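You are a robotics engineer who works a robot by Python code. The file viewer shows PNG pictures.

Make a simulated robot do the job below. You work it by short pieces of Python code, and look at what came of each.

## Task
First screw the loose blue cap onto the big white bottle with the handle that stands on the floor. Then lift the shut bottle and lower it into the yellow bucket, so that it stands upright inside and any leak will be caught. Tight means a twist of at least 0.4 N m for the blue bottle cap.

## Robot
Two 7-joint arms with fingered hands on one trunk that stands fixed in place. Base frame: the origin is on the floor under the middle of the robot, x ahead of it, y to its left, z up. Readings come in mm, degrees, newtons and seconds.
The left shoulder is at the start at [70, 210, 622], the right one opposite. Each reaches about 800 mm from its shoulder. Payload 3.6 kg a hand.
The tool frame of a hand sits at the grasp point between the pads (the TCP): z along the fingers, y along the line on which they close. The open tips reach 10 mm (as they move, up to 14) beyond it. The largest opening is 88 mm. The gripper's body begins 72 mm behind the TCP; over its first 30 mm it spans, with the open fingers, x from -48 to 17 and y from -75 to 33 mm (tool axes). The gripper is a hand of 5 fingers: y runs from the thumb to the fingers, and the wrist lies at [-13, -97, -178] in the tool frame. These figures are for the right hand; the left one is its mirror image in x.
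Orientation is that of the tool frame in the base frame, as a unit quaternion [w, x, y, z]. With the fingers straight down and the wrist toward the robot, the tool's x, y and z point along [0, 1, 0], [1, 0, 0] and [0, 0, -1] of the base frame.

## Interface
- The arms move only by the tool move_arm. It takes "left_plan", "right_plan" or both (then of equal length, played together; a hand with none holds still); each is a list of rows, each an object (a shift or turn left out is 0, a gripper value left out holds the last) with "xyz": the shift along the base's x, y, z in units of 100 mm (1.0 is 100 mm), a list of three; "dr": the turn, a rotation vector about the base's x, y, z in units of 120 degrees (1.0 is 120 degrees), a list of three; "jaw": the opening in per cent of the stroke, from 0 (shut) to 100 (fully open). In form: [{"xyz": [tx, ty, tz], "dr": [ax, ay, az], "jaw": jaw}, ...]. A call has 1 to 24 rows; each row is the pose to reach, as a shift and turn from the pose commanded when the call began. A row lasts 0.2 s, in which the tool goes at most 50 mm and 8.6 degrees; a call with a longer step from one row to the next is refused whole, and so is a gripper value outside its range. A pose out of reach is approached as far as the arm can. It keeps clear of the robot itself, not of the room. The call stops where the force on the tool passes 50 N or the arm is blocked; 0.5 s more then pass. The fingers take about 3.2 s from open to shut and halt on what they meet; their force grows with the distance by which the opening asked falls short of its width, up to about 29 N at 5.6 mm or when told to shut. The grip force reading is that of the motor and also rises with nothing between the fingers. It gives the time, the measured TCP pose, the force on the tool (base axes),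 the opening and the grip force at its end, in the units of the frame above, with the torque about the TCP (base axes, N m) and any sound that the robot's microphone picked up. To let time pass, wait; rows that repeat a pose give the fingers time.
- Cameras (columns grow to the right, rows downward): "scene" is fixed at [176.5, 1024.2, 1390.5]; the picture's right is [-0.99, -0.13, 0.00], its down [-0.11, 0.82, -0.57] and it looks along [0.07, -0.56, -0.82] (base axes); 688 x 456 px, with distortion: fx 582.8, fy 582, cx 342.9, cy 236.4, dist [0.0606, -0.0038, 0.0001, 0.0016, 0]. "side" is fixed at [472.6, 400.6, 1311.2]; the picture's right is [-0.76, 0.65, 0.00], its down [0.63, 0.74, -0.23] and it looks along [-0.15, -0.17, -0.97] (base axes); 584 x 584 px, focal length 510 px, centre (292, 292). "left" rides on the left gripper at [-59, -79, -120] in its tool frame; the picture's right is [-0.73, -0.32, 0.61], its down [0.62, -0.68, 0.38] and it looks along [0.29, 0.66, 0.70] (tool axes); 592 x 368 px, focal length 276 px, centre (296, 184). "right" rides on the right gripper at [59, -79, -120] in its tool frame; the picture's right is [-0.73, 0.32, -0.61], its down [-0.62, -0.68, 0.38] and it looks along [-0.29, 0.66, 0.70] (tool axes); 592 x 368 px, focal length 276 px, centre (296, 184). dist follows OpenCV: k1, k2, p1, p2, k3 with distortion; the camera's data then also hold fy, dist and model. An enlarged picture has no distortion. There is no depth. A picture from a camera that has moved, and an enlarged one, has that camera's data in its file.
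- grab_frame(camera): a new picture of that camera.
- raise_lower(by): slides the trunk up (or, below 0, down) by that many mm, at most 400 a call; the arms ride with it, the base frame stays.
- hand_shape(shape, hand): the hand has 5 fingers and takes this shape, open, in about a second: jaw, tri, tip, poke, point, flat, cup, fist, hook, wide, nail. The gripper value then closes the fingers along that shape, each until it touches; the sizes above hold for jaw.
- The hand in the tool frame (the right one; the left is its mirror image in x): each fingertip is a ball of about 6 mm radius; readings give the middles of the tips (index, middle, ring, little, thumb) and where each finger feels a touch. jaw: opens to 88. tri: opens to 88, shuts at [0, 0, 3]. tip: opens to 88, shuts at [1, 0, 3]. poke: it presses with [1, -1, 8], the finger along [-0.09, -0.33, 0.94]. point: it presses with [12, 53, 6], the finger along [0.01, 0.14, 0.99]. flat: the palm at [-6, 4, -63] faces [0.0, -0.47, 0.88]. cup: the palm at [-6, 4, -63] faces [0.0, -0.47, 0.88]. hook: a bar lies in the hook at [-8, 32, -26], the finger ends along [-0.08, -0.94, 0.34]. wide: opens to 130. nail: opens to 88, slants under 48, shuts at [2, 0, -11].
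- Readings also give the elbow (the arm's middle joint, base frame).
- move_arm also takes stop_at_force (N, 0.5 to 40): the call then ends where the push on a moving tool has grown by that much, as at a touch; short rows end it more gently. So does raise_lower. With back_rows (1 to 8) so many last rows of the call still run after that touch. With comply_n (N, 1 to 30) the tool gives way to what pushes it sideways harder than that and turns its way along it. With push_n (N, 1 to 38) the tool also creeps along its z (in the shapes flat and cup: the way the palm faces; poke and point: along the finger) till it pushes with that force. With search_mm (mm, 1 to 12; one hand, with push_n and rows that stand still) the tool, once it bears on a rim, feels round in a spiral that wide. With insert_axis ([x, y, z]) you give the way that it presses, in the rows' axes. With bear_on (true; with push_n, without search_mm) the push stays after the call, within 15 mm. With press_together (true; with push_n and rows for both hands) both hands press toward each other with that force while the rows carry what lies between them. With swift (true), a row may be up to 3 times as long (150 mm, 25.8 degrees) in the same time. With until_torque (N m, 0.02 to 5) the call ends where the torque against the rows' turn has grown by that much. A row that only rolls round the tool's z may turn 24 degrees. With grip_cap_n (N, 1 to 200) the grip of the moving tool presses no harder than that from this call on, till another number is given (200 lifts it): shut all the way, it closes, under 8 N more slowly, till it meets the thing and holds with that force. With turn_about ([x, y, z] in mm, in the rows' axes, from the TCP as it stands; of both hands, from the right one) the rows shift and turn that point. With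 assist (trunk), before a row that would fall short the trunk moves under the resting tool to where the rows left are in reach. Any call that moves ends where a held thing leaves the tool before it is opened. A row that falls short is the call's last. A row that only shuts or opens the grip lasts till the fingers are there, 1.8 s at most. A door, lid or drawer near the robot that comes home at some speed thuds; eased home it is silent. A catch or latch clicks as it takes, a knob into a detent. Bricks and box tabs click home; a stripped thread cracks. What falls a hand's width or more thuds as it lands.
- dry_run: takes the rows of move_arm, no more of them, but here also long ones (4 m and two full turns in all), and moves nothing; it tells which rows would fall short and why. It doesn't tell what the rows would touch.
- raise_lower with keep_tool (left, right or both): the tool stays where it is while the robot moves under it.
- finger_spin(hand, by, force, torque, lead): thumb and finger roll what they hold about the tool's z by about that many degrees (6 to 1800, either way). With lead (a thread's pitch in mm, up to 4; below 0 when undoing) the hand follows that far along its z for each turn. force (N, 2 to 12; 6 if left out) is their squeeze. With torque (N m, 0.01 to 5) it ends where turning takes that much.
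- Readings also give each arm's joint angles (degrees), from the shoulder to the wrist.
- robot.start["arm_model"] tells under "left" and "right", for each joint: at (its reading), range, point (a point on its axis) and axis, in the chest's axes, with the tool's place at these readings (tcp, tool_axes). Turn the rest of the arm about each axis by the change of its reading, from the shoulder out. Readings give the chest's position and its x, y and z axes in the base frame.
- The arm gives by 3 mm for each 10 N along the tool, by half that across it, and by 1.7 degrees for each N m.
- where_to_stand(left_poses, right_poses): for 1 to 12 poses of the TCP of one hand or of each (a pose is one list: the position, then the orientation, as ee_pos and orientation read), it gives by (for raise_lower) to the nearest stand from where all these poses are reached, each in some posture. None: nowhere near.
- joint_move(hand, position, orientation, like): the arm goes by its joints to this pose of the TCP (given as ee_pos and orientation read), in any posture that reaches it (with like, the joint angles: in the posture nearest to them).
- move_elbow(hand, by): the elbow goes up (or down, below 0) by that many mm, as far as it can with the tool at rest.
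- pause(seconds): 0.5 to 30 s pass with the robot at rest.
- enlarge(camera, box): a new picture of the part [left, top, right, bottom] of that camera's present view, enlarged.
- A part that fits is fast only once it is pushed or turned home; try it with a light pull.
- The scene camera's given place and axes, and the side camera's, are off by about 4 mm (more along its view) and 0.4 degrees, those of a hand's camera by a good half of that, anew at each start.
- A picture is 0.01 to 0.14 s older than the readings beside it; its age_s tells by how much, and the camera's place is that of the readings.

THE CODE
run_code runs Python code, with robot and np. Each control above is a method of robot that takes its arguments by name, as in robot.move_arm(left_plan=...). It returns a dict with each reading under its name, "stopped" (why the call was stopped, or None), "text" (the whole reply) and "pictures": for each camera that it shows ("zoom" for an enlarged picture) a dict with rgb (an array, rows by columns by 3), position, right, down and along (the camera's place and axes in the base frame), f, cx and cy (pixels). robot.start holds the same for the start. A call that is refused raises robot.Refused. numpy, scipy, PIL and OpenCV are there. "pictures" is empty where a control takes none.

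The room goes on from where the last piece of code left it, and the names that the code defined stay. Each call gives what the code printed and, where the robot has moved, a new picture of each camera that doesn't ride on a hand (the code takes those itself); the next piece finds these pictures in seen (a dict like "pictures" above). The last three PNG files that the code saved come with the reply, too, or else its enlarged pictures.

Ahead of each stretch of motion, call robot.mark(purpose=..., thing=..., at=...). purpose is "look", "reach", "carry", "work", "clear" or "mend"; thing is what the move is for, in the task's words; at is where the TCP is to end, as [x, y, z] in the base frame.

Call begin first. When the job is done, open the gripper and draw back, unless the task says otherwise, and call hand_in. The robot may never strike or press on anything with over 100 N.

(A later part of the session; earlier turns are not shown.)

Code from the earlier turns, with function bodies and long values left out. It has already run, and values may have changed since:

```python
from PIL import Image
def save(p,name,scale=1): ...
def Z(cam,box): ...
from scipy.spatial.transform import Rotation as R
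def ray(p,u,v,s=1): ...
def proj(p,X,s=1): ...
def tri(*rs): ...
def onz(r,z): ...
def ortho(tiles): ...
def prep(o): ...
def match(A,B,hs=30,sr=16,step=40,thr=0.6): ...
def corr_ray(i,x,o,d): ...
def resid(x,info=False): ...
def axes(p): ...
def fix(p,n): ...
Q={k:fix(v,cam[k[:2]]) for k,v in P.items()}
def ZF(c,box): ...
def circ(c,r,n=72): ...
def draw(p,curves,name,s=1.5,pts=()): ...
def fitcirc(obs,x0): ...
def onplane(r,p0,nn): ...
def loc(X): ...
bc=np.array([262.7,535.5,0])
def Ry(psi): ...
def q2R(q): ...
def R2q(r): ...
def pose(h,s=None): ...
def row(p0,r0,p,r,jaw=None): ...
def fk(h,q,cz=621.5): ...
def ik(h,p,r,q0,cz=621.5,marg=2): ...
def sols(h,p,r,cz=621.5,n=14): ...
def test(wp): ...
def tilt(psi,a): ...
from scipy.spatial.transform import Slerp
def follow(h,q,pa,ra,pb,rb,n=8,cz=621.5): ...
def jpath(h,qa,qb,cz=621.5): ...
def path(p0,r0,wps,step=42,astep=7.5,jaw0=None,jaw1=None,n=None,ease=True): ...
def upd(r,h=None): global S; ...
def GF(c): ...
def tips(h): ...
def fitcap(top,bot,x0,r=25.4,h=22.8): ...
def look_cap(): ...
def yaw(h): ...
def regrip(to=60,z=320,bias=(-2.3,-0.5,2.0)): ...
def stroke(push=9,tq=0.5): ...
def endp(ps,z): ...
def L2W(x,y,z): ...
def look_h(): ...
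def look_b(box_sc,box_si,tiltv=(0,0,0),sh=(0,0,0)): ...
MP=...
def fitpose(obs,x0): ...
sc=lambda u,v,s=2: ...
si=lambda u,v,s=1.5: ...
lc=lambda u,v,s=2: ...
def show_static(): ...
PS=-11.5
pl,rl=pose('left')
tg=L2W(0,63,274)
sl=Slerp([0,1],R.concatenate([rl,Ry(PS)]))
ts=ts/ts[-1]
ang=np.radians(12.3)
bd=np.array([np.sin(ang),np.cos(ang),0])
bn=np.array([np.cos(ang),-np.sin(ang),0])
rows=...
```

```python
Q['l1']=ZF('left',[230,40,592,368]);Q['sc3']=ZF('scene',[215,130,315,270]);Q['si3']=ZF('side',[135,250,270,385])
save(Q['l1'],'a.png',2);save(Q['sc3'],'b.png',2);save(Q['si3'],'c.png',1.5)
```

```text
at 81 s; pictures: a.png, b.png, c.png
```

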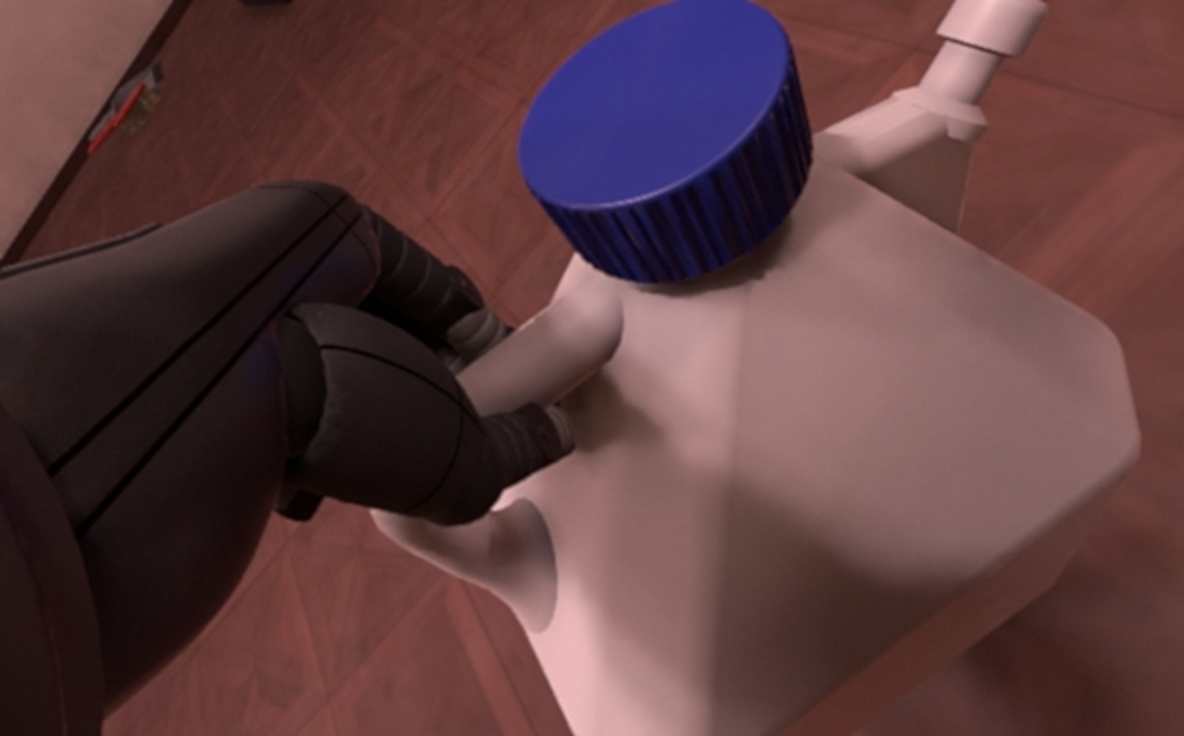

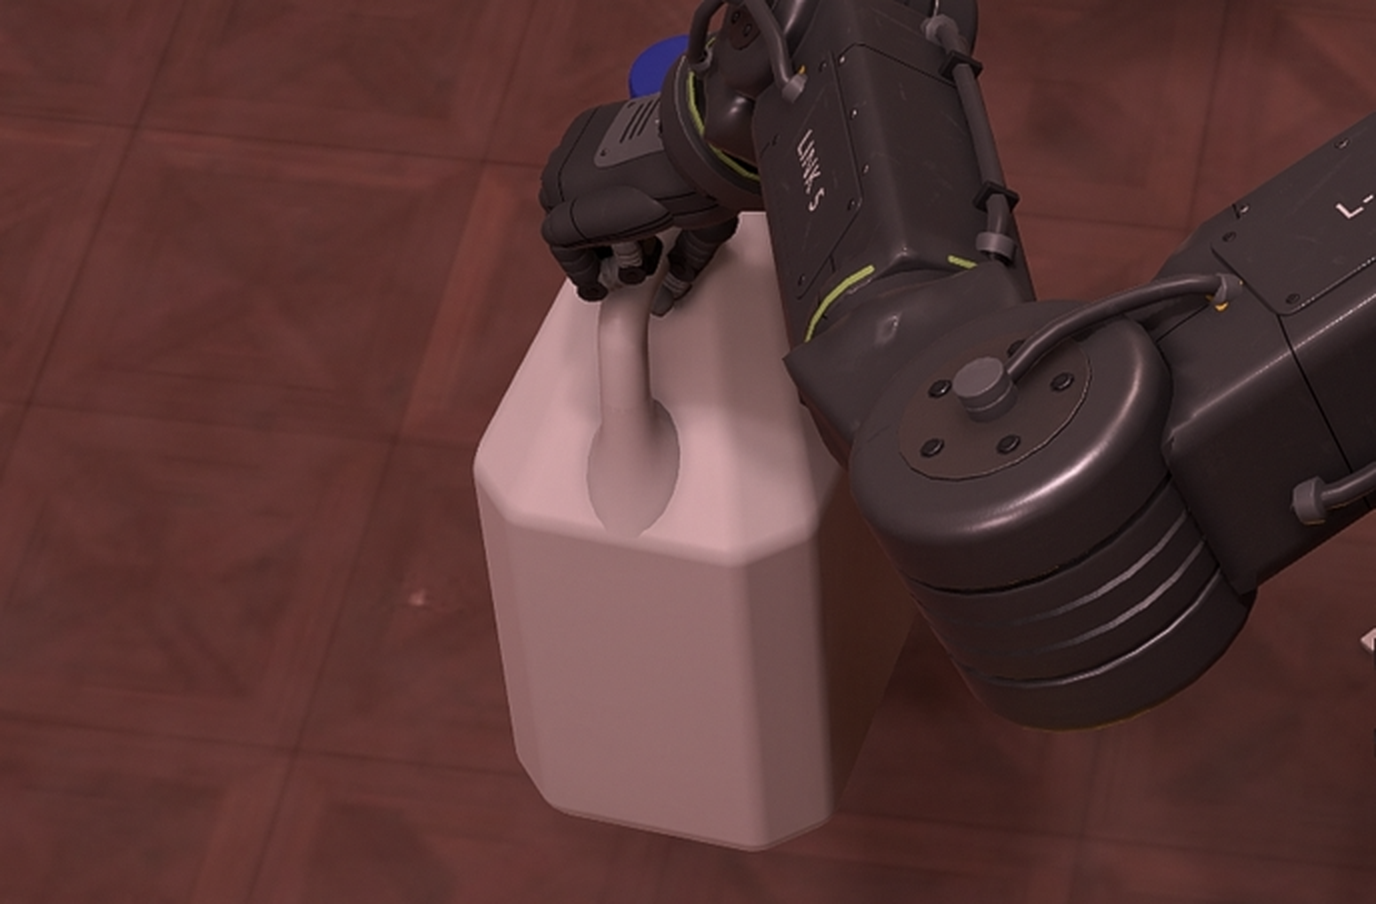

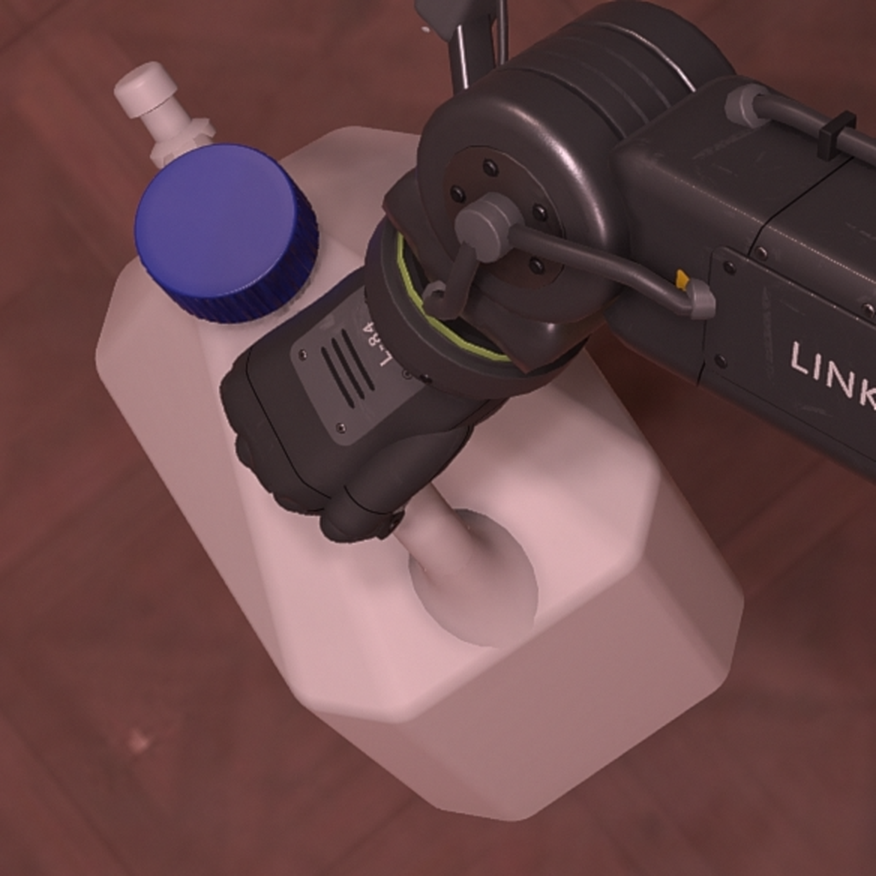

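```python
MP['s5']=(-70.1,-50.2,191.2)
obs=[('foot',sc(626,536)),('foot',si(516,639)),('spout',si(138,73)),('b1',sc(517,754)),('b2',sc(552,803)),('b3',sc(757,847)),('b4',sc(831,817)),('b1',si(437,808)),('b2',si(517,821)),('b3',si(726,682)),('b4',si(744,600)),('s1',sc(474,463)),('s1',si(298,701)),('s8',si(95,367)),('cap',lc(650,108)),('cap',si(216,220)),('s5',lc(1139,448))]
xb,e=fitpose(obs,[484,75,0,-10,0,0]);print(xb,e)
Rb=R.from_euler('ZXY',xb[3:6],degrees=True)
print(Rb.apply([[0,0,325],[0,23,0],[0,-74,0],[0,-60,0],[0,-47,0],[0,120,0]])+xb[:3])
pl,rl=pose('left');print('tcp in bottle',Rb.inv().apply(pl-xb[:3]))
for pe in (-11,10,30):
    E=np.array([258,555,0.])
    def mid(t,z): 
        p=pl+(E-pl)*t+np.array([30,15,0])*4*t*(1-t);p[2]=z;return (p,Ry(-11.5+(pe+11.5)*t))
    wp=[(pl+[0,0,z],rl) for z in (100,200,270)]+[mid(t,590) for t in (.1,.25,.4,.55,.7,.85,1)]+[mid(1,z) for z in (500,400,290)]
    print(pe,'arm',robot.dry_run(left_plan=[row(pl,rl,*w) for w in wp])['text'].split('\n')[0])
    wp=[mid(t,300) for t in (.1,.25,.4,.55,.7,.85,1)]+[mid(1,z) for z in (280,400)]
    print(pe,'trunk',robot.dry_run(left_plan=[row(pl,rl,*w) for w in wp])['text'].split('\n')[0])
```

```text
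[507.22 100.63   9.88  -5.32   8.62  -0.12] [1.28 0.83 1.81 1.53 0.83 1.18 0.68 0.49 0.37 1.04 1.48 0.35 1.13 1.64 1.21 0.22 3.33]
[[502.    52.2  331.21]
 [509.33 123.27  13.32]
 [500.44  27.78  -1.21]
 [501.72  41.56   0.88]
 [502.92  54.36   2.83]
 [518.21 218.76  27.86]]
tcp in bottle [ -5.27  62.42 273.57]
-11 arm left hand would fall short: row 7, 8, 9, 10, 11, 12, 13 (row 7: joint 6 at its end (1 is at the shoulder); short by 33.0 mm and 0.0 degrees; another posture of the arm reaches the last pose; with assist the robot looks for a place from which the rows are in reach)
-11 trunk every row is in reach
10 arm left hand would fall short: row 7, 8, 9, 10, 11, 12, 13 (row 7: joint 1, 6 at its end (1 is at the shoulder); short by 39.0 mm and 2.0 degrees; another posture of the arm reaches the last pose; with assist the robot looks for a place from which the rows are in reach)
10 trunk every row is in reach
30 arm left hand would fall short: row 7, 8, 9, 10, 11, 12, 13 (row 7: joint 1, 6 at its end (1 is at the shoulder); short by 46.0 mm and 4.0 degrees; another posture of the arm reaches the last pose; with assist the robot looks for a place from which the rows are in reach)
30 trunk every row is in reach
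at 81 s; pictures: scene, side
```

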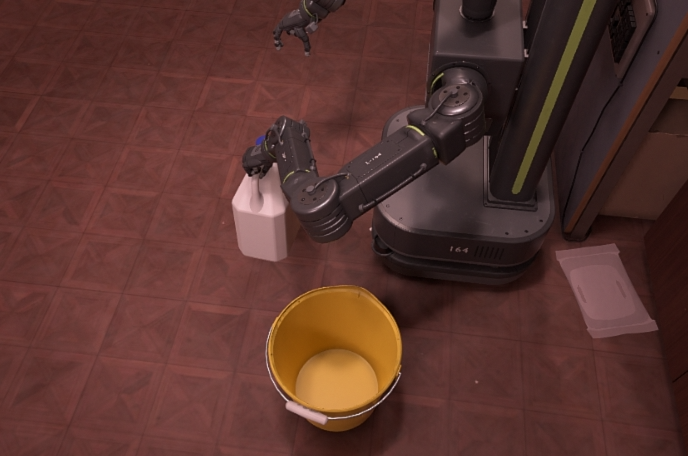

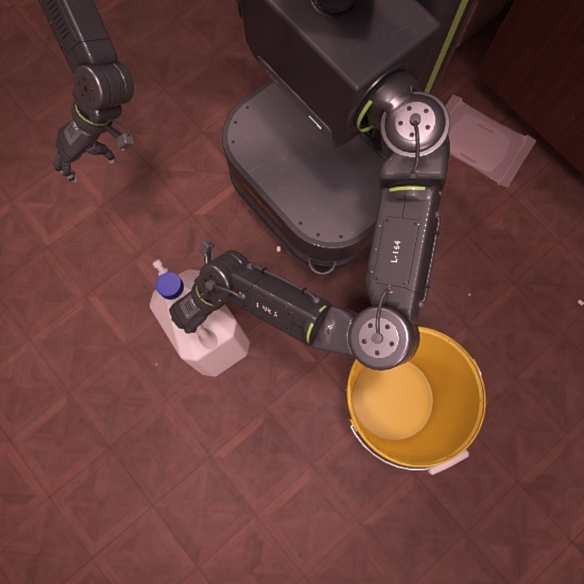

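```python
old=dict(Q)
rows=[{'xyz':[0,0,z/100]} for z in (1,3,6,9,12,14,15)]
upd(robot.move_arm(left_plan=rows),'left')
A1=ZF('left',[230,40,592,368])
upd(robot.pause(seconds=1.5),'left')
Q['l1']=ZF('left',[230,40,592,368]);Q['sc3']=ZF('scene',[215,130,315,270]);Q['si3']=ZF('side',[135,250,270,385])
def overlay(a,b,name,s=2):
    ga=a['rgb'].mean(2);gb=b['rgb'].mean(2)
    im=np.stack([ga,gb,gb],2)*1.4
    Image.fromarray(np.clip(im,0,255).astype(np.uint8)).resize((int(im.shape[1]*s),int(im.shape[0]*s))).save(name)
overlay(old['l1'],Q['l1'],'a.png');overlay(A1,Q['l1'],'b.png');save(Q['si3'],'c.png',1.5)
```

```text
t 82.6 stopped: None
   time_s: 82.6
   left_ee_pos: [502.5, 121.0, 304.3]
   left_orientation: [-0.003, 0.774, 0.633, -0.002]
   left_contact_force: [-1.3, -0.1, -21.6]
   left_ft_torque: [0.08, 0.09, -0.02]
   left_opening: 3.6
   left_grasp_force: 29.5
   left_shape: tri
   left_fingertips: [[-2.6, 8.7, 1.8], [8.5, -0.7, 0.3], [20.8, -2.3, -54.6], [30.9, -5.0, -58.5], [-2.8, -1.3, 0.5]]
   left_touch: [[-3.9, 12.1, -5.7], [7.4, 11.9, -11.0], -, -, [-3.0, -2.9, -9.1]]
   left_joint angles: [77.1, 45.9, -100.4, 115.1, 36.5, -61.8, 74.2]
   left_elbow: [297.2, 412.7, 560.8]
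   left joints allow a turn about the tool's z of: [40.0, -120.0]
   trunk travel left (down, up): [-158.0, 782.0]
   chest position: [3.2, 0.2, 620.9]
   chest axes: [[1.0, 0.0, -0.0051], [0.0, 1.0, -0.0005], [0.0051, 0.0005, 1.0]]
t 84.1 stopped: None
   time_s: 84.1
   left_ee_pos: [503.0, 121.2, 304.6]
   left_orientation: [-0.003, 0.774, 0.633, -0.002]
   left_contact_force: [0.2, -0.3, -20.5]
   left_mean force: [0.01, -0.16, -21.02]
   left_ft_torque: [0.12, 0.09, 0.01]
   left_opening: 3.6
   left_grasp_force: 29.1
   left_shape: tri
   left_fingertips: [[-2.6, 8.7, 1.8], [8.5, -0.7, 0.3], [20.8, -2.3, -54.6], [30.9, -5.0, -58.5], [-2.8, -1.3, 0.5]]
   left_touch: [[-3.7, 11.9, -5.9], [7.5, 12.2, -11.3], -, -, [-3.4, -3.2, -9.3]]
   left_joint angles: [77.2, 45.9, -100.5, 115.1, 36.6, -61.7, 74.1]
   left_elbow: [297.3, 412.3, 562.8]
   trunk travel left (down, up): [-158.0, 782.0]
   chest position: [3.3, 0.2, 620.9]
   chest axes: [[1.0, 0.0, -0.0052], [0.0, 1.0, -0.0005], [0.0052, 0.0005, 1.0]]
at 84 s; pictures: scene, side, a.png, b.png, c.png
```

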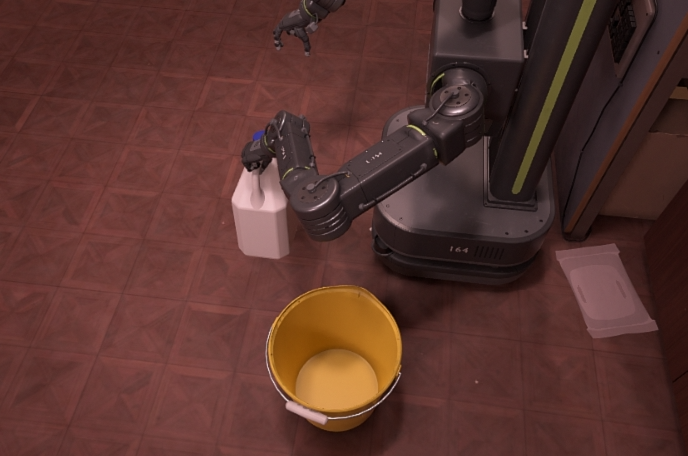

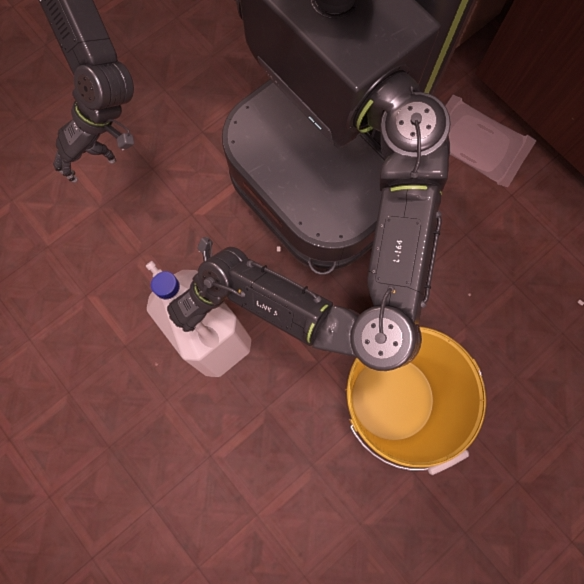

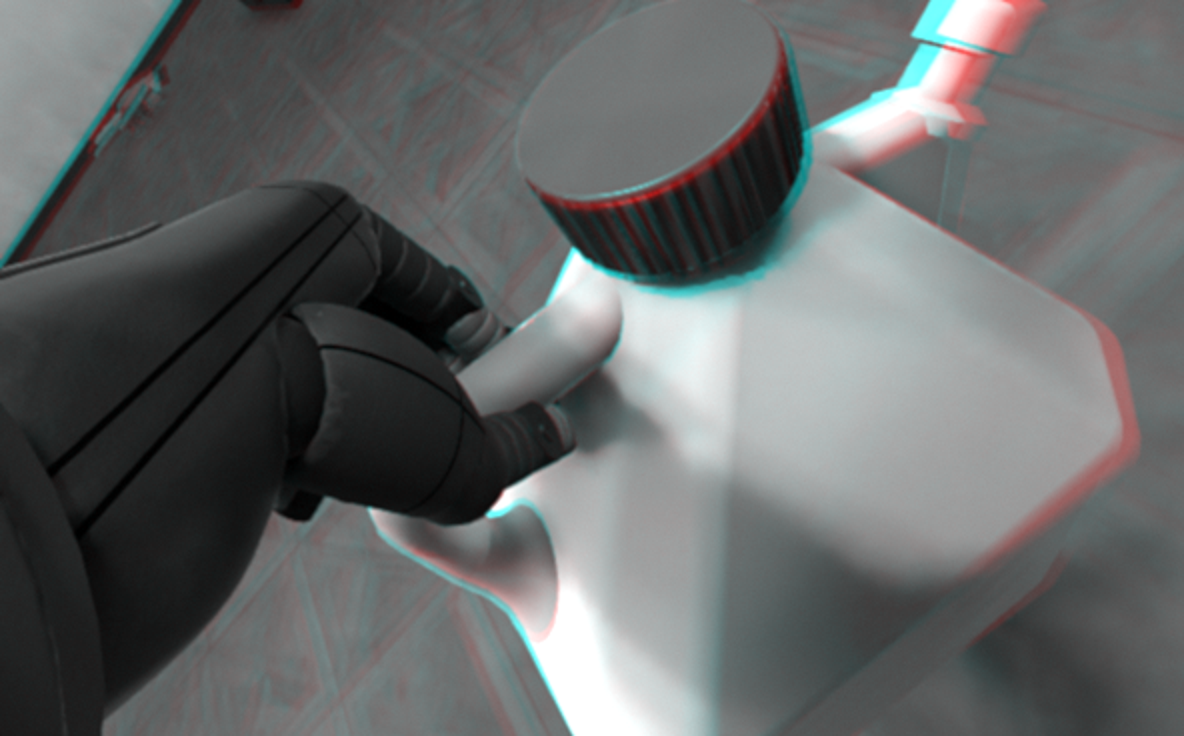

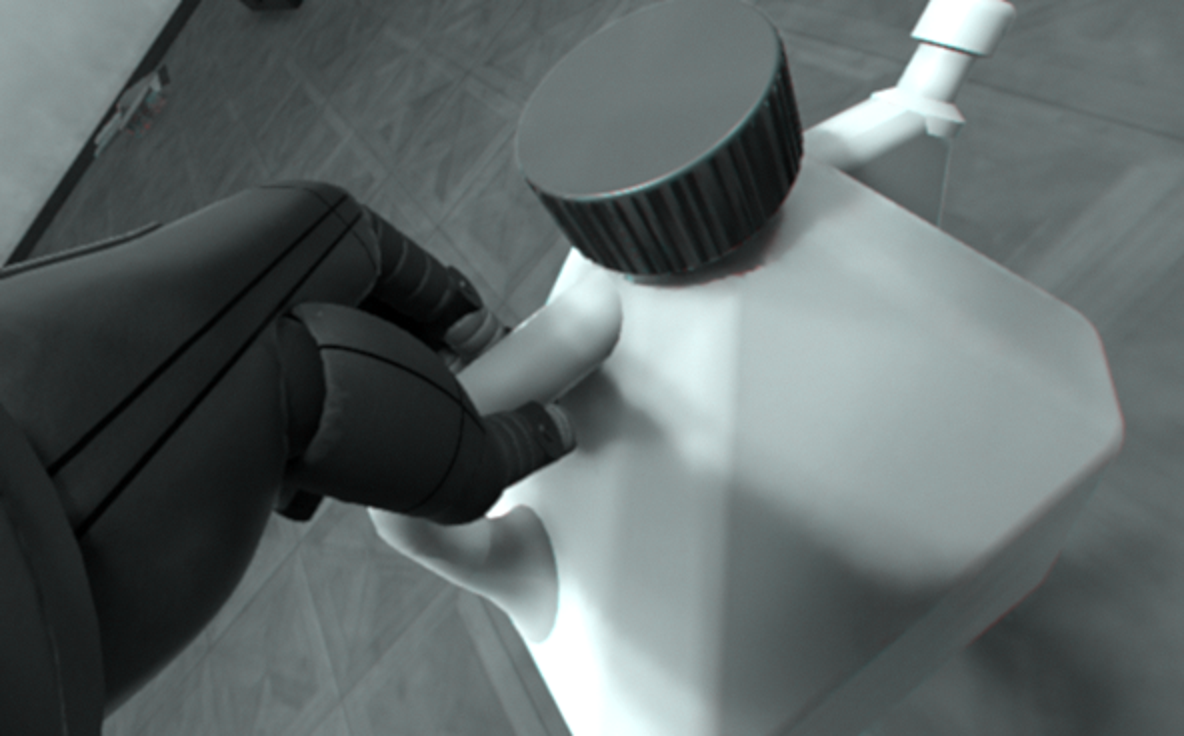

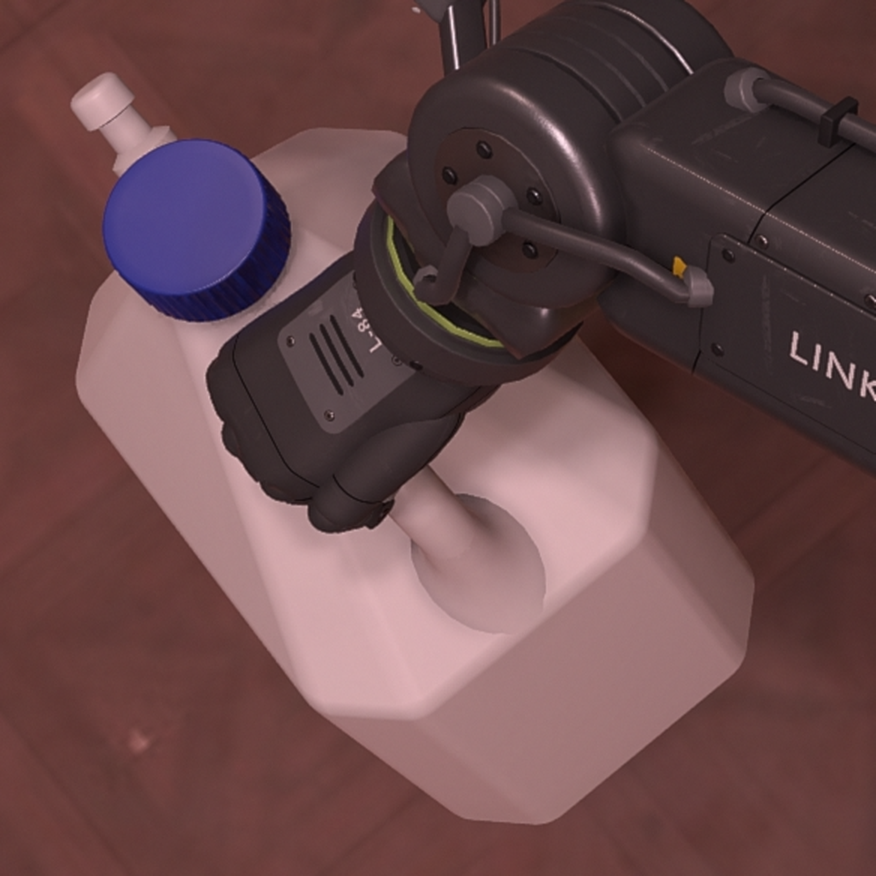

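```python
old=dict(Q)
upd(robot.raise_lower(by=210),'left')
Q['l1']=ZF('left',[230,40,592,368]);overlay(old['l1'],Q['l1'],'a.png')
Q['sc3']=ZF('scene',[190,70,320,240]);Q['si3']=ZF('side',[100,215,260,375])
save(Q['sc3'],'b.png',2);save(Q['si3'],'c.png',1.5)
```

```text
t 87.1 stopped: None
   time_s: 87.1
   left_ee_pos: [504.6, 121.1, 513.6]
   left_orientation: [-0.004, 0.774, 0.633, -0.002]
   left_contact_force: [-0.5, 0.1, -21.4]
   left_ft_torque: [0.09, 0.07, 0.03]
   left_opening: 3.6
   left_grasp_force: 28.8
   left_shape: tri
   left_fingertips: [[-2.6, 8.7, 1.8], [8.5, -0.7, 0.3], [20.8, -2.3, -54.6], [30.9, -5.0, -58.5], [-2.8, -1.3, 0.5]]
   left_touch: [[-3.9, 11.5, -5.8], [7.6, 11.8, -11.1], -, -, [-3.5, -3.4, -8.6]]
   left_joint angles: [76.8, 45.9, -100.4, 115.0, 36.3, -61.7, 74.1]
   left_elbow: [296.1, 407.9, 772.9]
   trunk travel left (down, up): [-368.0, 572.0]
   chest position: [3.5, 0.3, 831.1]
   chest axes: [[1.0, 0.0, -0.0052], [0.0, 1.0, -0.0006], [0.0052, 0.0006, 1.0]]
at 87 s; pictures: scene, side, a.png, b.png, c.png
```

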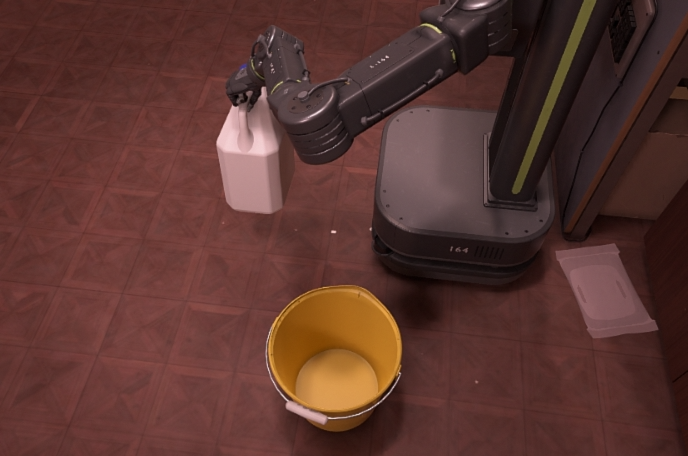

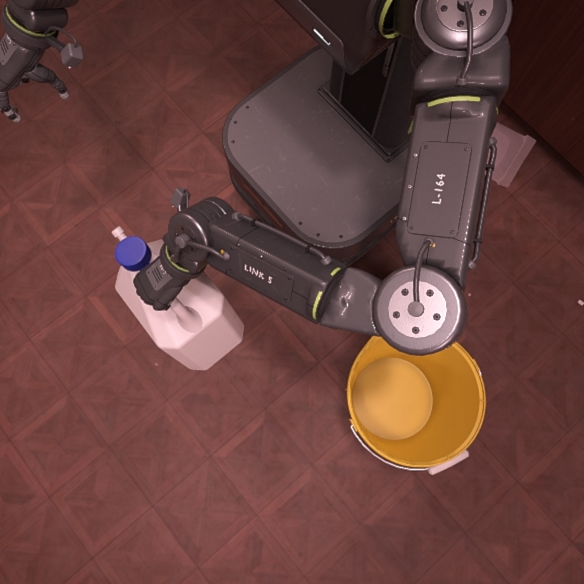

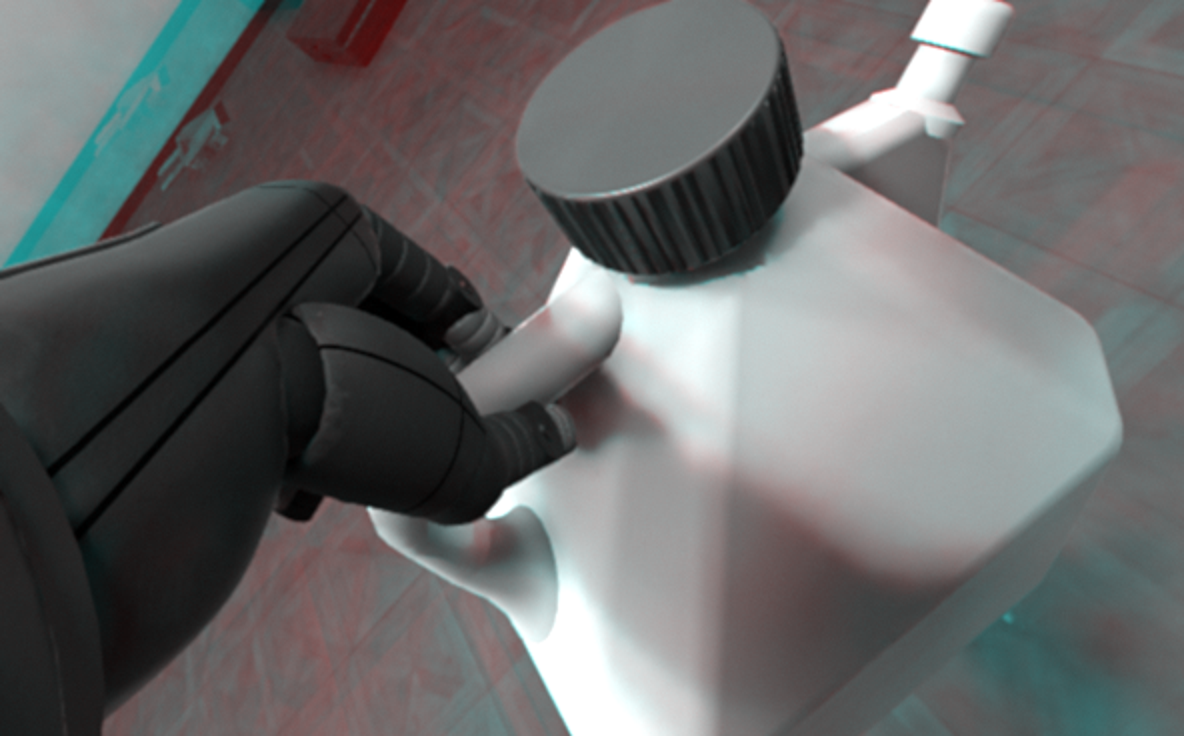

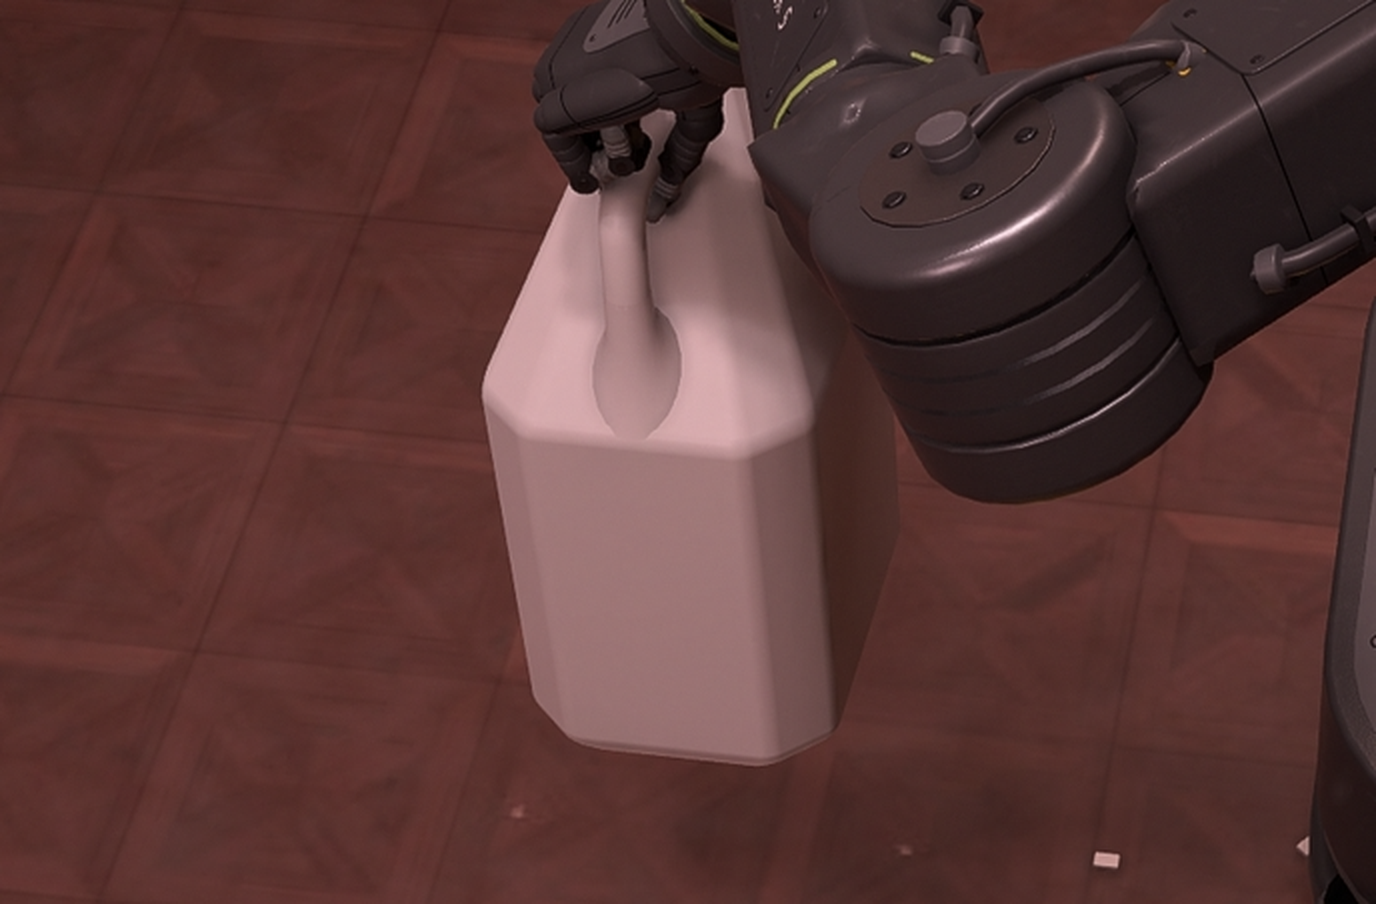

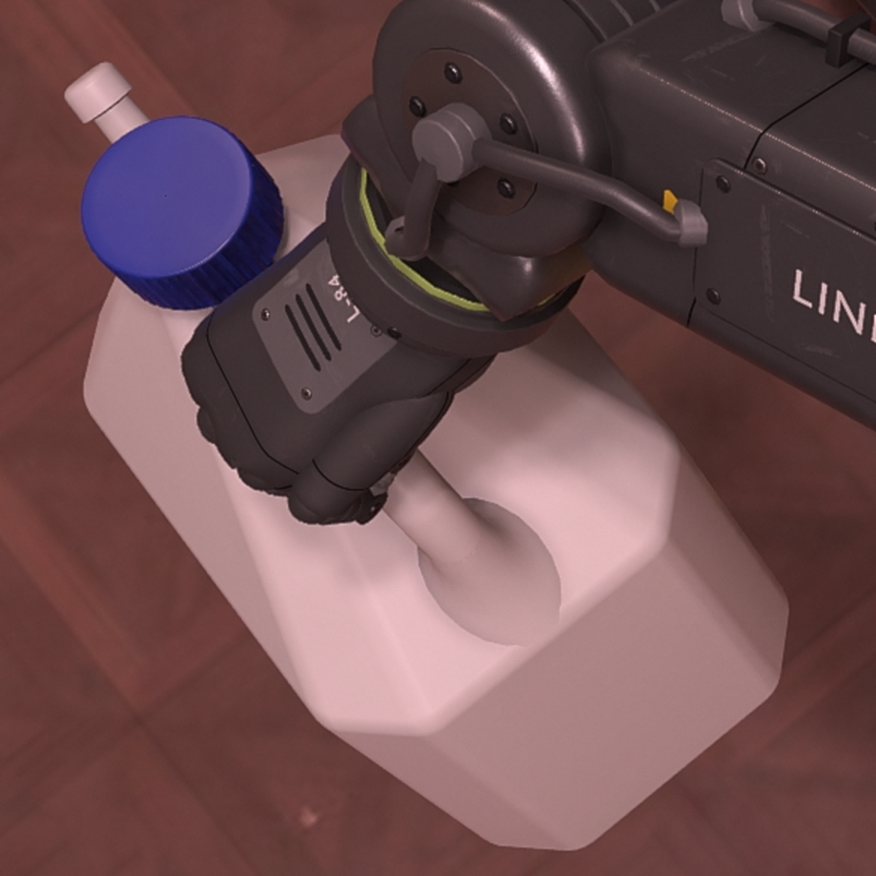

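```python
obs=[('foot',sc(632,437)),('foot',si(540,637)),('spout',si(88,74)),('b1',sc(533,694)),('b2',sc(568,738)),('b3',sc(766,760)),('b4',sc(836,729)),('b1',si(498,843)),('b2',si(578,850)),('b3',si(775,690)),('b4',si(788,608)),('s1',sc(482,390)),('s1',si(326,726)),('s8',si(84,395)),('cap',lc(644,96)),('cap',si(167,198)),('s5',lc(1122,436))]
xb,e=fitpose(obs,[504,95,220,0,9,0]);print(xb,e)
Rb=R.from_euler('ZXY',xb[3:6],degrees=True)
pl,rl=pose('left');print('tcp in bottle',Rb.inv().apply(pl-xb[:3]))
B_in_T=(rl.inv().apply(xb[:3]-pl),rl.inv()*Rb)
CORN=np.array([(x,y,z) for z in (16,191) for x,y in [(70,96),(46,119.5),(-46,119.5),(-70,96),(-70,-50),(-46,-73.5),(46,-73.5),(70,-50)]],float)
def bpose(p,r): return p+r.apply(B_in_T[0]),r*B_in_T[1]
def rb(z): return 101+(z-5)*26.5/240
def clear(p,r):
    o,Rb=bpose(p,r);X=Rb.apply(CORN)+o
    c=rb(np.minimum(X[:,2],245))-np.linalg.norm(X[:,:2]-bc[:2],axis=1);c[X[:,2]>262]=99
    return c,X
from scipy.optimize import minimize
pe=30
RE=R.from_euler('z',pe+11.5,degrees=True)*rl
for z in (500,450,400,380,360,340,320,300):
    s=minimize(lambda v:-clear(np.r_[v,z],RE)[0].min(),[263,535],method='Nelder-Mead');print(z,s.x,-s.fun,clear(np.r_[s.x,z],RE)[1][:,2].min())
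```

```text
[506.78 108.82 233.84  -0.58  10.27   0.3 ] [0.8  1.17 0.98 2.75 1.07 1.99 1.56 1.86 0.27 0.35 1.16 1.2  2.14 0.61 1.12 1.15 1.07]
tcp in bottle [ -3.71  61.96 273.07]
500 [264.97 529.28] 20.74373714330862 222.64388217783096
450 [264.49 529.84] 15.886808058213745 172.64388217783096
400 [264.49 529.84] 10.365974724880417 122.64388217783096
380 [264.49 529.84] 8.157641391547074 102.64388217783096
360 [260.4  534.27] 0.5525381894793924 82.64388217783096
340 [260.79 533.82] -1.1180377122001772 62.64388217783095
320 [260.79 533.82] -3.326371045533506 42.64388217783095
300 [260.79 533.82] -5.534704378866849 22.643882177830953
at 87 s; pictures: none, as the robot has not moved
```

```python
mj=lambda t:(lambda u:10*u**3-15*u**4+6*u**5)(np.clip(t,0,1))
E=np.array([263.5,531,583.])
rows=[]
for k in range(1,25):
    t=(k+0.7)/25.2;s=mj(t)/mj(24.7/25.2)
    p=pl+(E-pl)*s+np.array([25,14,0])*4*s*(1-s);p[2]=pl[2]+(E[2]-pl[2])*mj(t/0.48)
    rows.append(row(pl,rl,p,R.from_euler('z',(pe+11.5)*s,degrees=True)*rl))
d=robot.dry_run(left_plan=rows)['text'];print(d)
d2=robot.dry_run(left_plan=rows[1::2]+[row(pl,rl,np.r_[E[:2],z],RE) for z in (500,420,350,300)]+[row(pl,rl,np.r_[237,565,z],RE) for z in (300,278,400)])['text'];print(d2)
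assert d.startswith('every') and d2.startswith('every')
old=dict(Q)
upd(robot.move_arm(left_plan=rows),'left')
def look_in(box_sc,box_si):
    o,Rb=bpose(*pose('left'))
    pts=Rb.apply(np.r_[CORN,[MP['foot'],MP['spout'],MP['cap']]])+o
    cs=[circ(bc+[0,0,256],140,200)]
    Q['l1']=ZF('left',[230,40,592,368]);overlay(old['l1'],Q['l1'],'a.png')
    Q['sc3']=ZF('scene',box_sc);Q['si3']=ZF('side',box_si)
    draw(Q['sc3'],cs,'b.png',2,pts);draw(Q['si3'],cs,'c.png',1.5,pts)
look_in([250,190,420,440],[330,310,540,520])
```

```text
every row is in reach
left fingertips at the last pose, as now bent (base frame): [[272.0, 533.0, 583.0], [257.0, 538.0, 584.0], [249.0, 548.0, 640.0], [243.0, 556.0, 644.0], [263.0, 528.0, 585.0]]
every row is in reach
left fingertips at the last pose, as now bent (base frame): [[245.0, 567.0, 400.0], [231.0, 572.0, 401.0], [223.0, 582.0, 457.0], [216.0, 590.0, 461.0], [237.0, 562.0, 402.0]]
t 93.2 stopped: None
   time_s: 93.2
   left_ee_pos: [264.3, 531.2, 585.5]
   left_orientation: [0.0, 0.498, 0.867, -0.003]
   left_contact_force: [-0.2, -0.4, -20.8]
   left_ft_torque: [0.03, 0.18, 0.03]
   left_opening: 3.6
   left_grasp_force: 29.3
   left_shape: tri
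   left_fingertips: [[-2.6, 8.7, 1.8], [7.5, -0.9, 0.9], [20.8, -2.3, -54.6], [30.9, -5.0, -58.5], [-4.7, -1.8, 0.2]]
   left_touch: [[-4.6, 11.6, -6.9], [6.1, 11.1, -11.7], -, -, [-2.2, -3.3, -9.7]]
   left_joint angles: [78.7, 130.4, -99.0, 129.8, 57.5, -42.0, 45.3]
   left_elbow: [-103.8, 463.3, 859.4]
   left joints allow a turn about the tool's z of: [20.0, -50.0]
   trunk travel left (down, up): [-368.0, 572.0]
   chest position: [2.4, 2.4, 830.4]
   chest axes: [[1.0, 0.0, -0.0024], [0.0, 1.0, -0.0033], [0.0024, 0.0033, 1.0]]
at 93 s; pictures: scene, side, a.png, b.png, c.png
```

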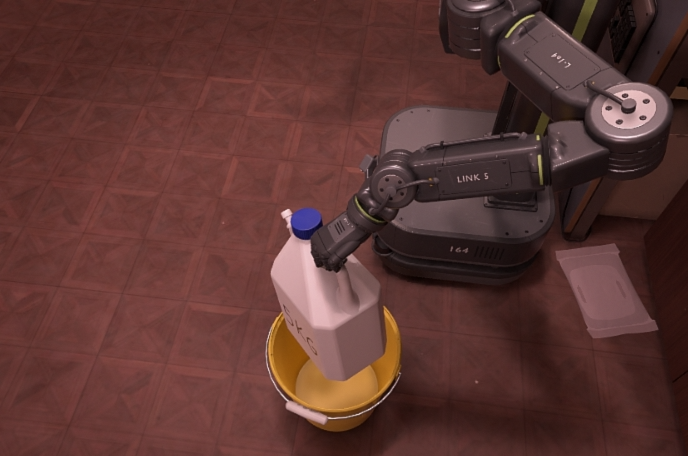

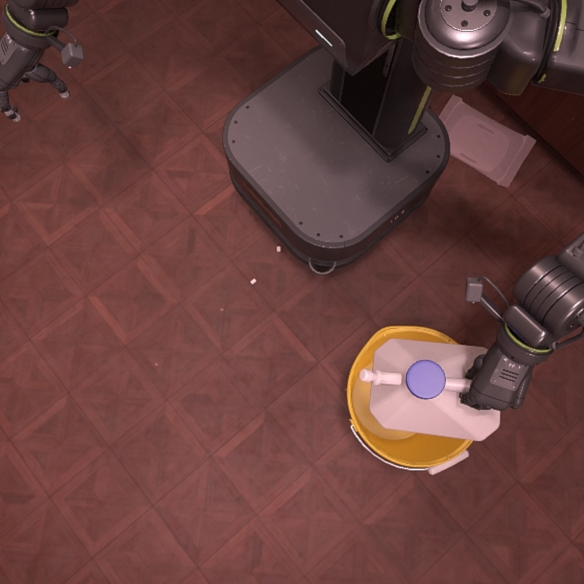

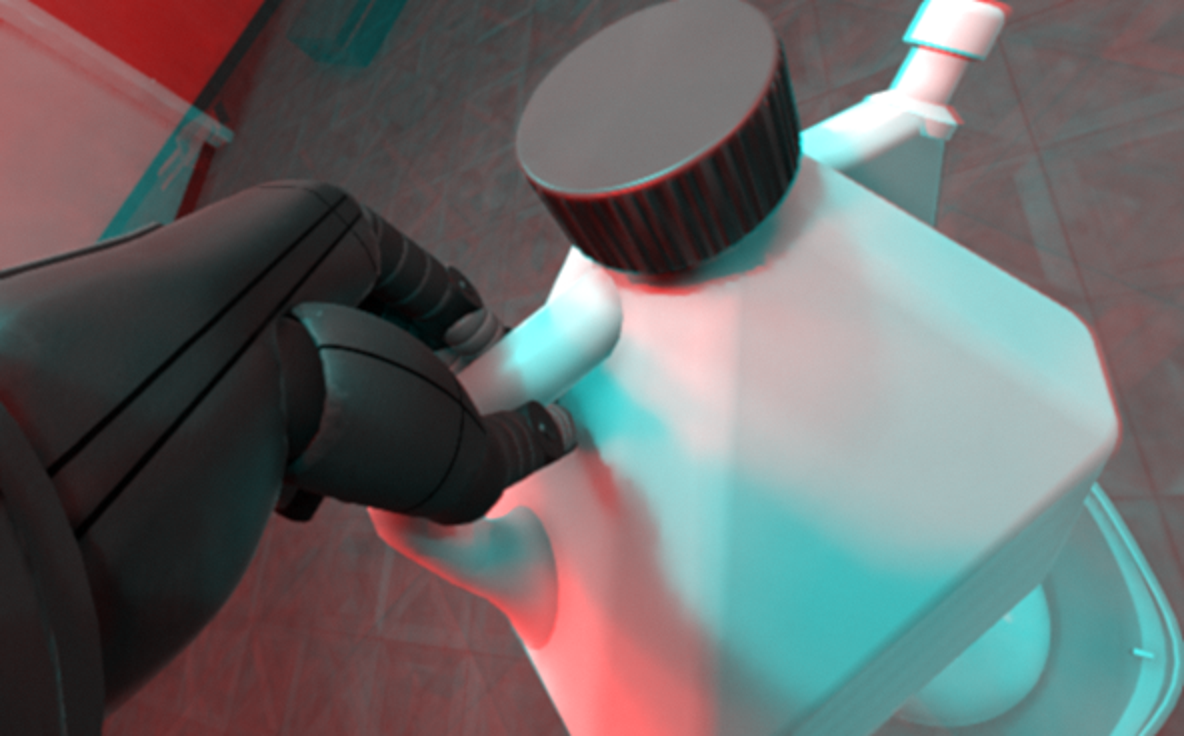

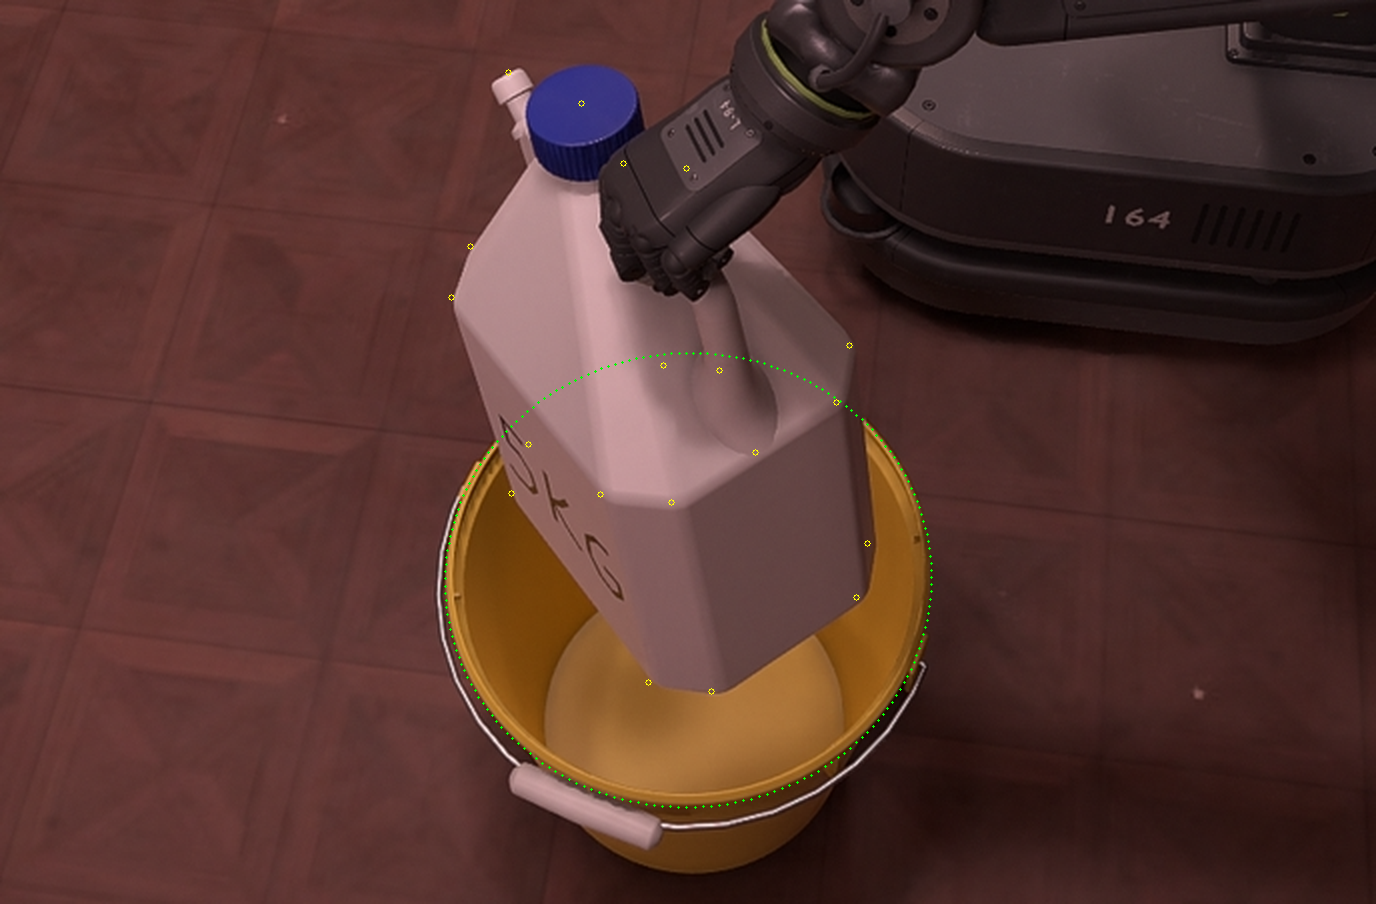

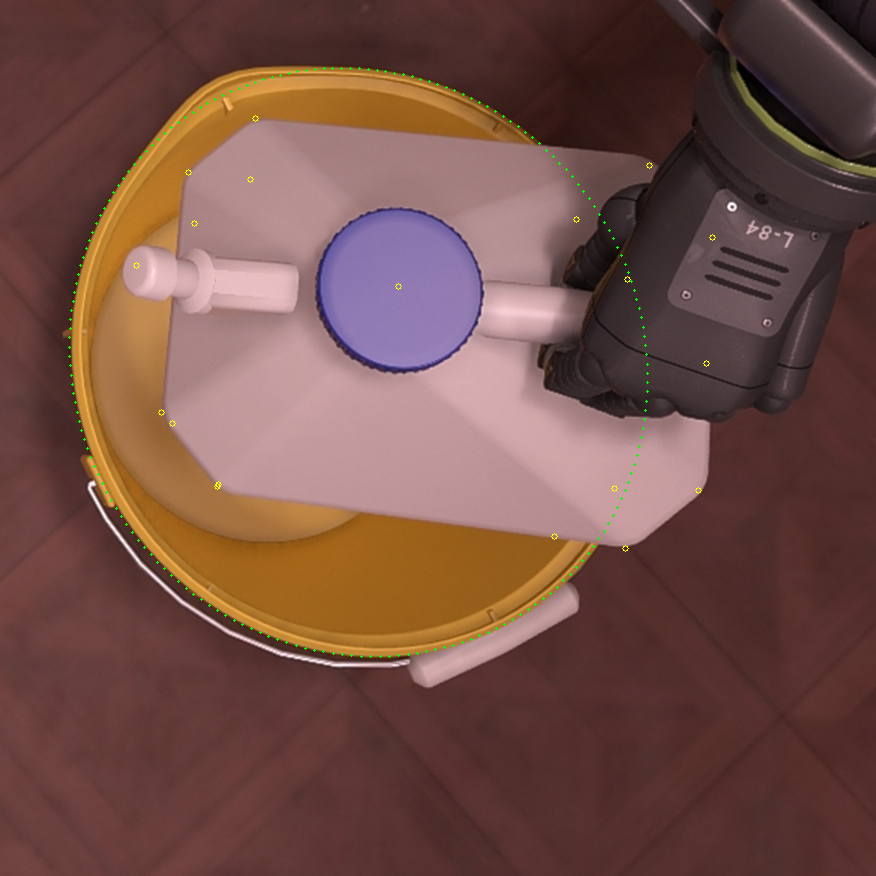

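```python
pl,rl=pose('left')
E=np.array([263.3,532.3,372.])
rows=[]
for k in range(1,17):
    s=mj((k+0.6)/17.2)/mj(16.6/17.2)
    rows.append({'xyz':((E-pl)*s/100).tolist()})
old=dict(Q)
upd(robot.move_arm(left_plan=rows),'left')
look_in([250,240,420,440],[330,310,510,490])
```

```text
t 97.3 stopped: None
   time_s: 97.3
   left_ee_pos: [262.3, 530.9, 371.8]
   left_orientation: [-0.002, 0.499, 0.866, -0.002]
   left_contact_force: [-1.8, 0.0, -21.4]
   left_ft_torque: [-0.04, 0.08, 0.03]
   left_opening: 3.6
   left_grasp_force: 28.6
   left_shape: tri
   left_fingertips: [[-2.6, 8.7, 1.8], [7.5, -0.9, 0.9], [20.8, -2.3, -54.6], [30.9, -5.0, -58.5], [-4.7, -1.8, 0.2]]
   left_touch: [[-3.3, 15.2, -10.7], [7.1, 10.3, -11.1], -, -, [-2.9, -3.5, -9.5]]
   left_joint angles: [76.2, 97.7, -140.8, 105.3, -18.2, -28.7, 127.5]
   left_elbow: [42.1, 515.8, 816.8]
   left joints allow a turn about the tool's z of: [20.0, -120.0]
   trunk travel left (down, up): [-368.0, 572.0]
   chest position: [3.2, 2.8, 830.5]
   chest axes: [[1.0, 0.0, -0.0028], [0.0, 1.0, -0.0035], [0.0028, 0.0035, 1.0]]
at 97 s; pictures: scene, side, a.png, b.png, c.png
```

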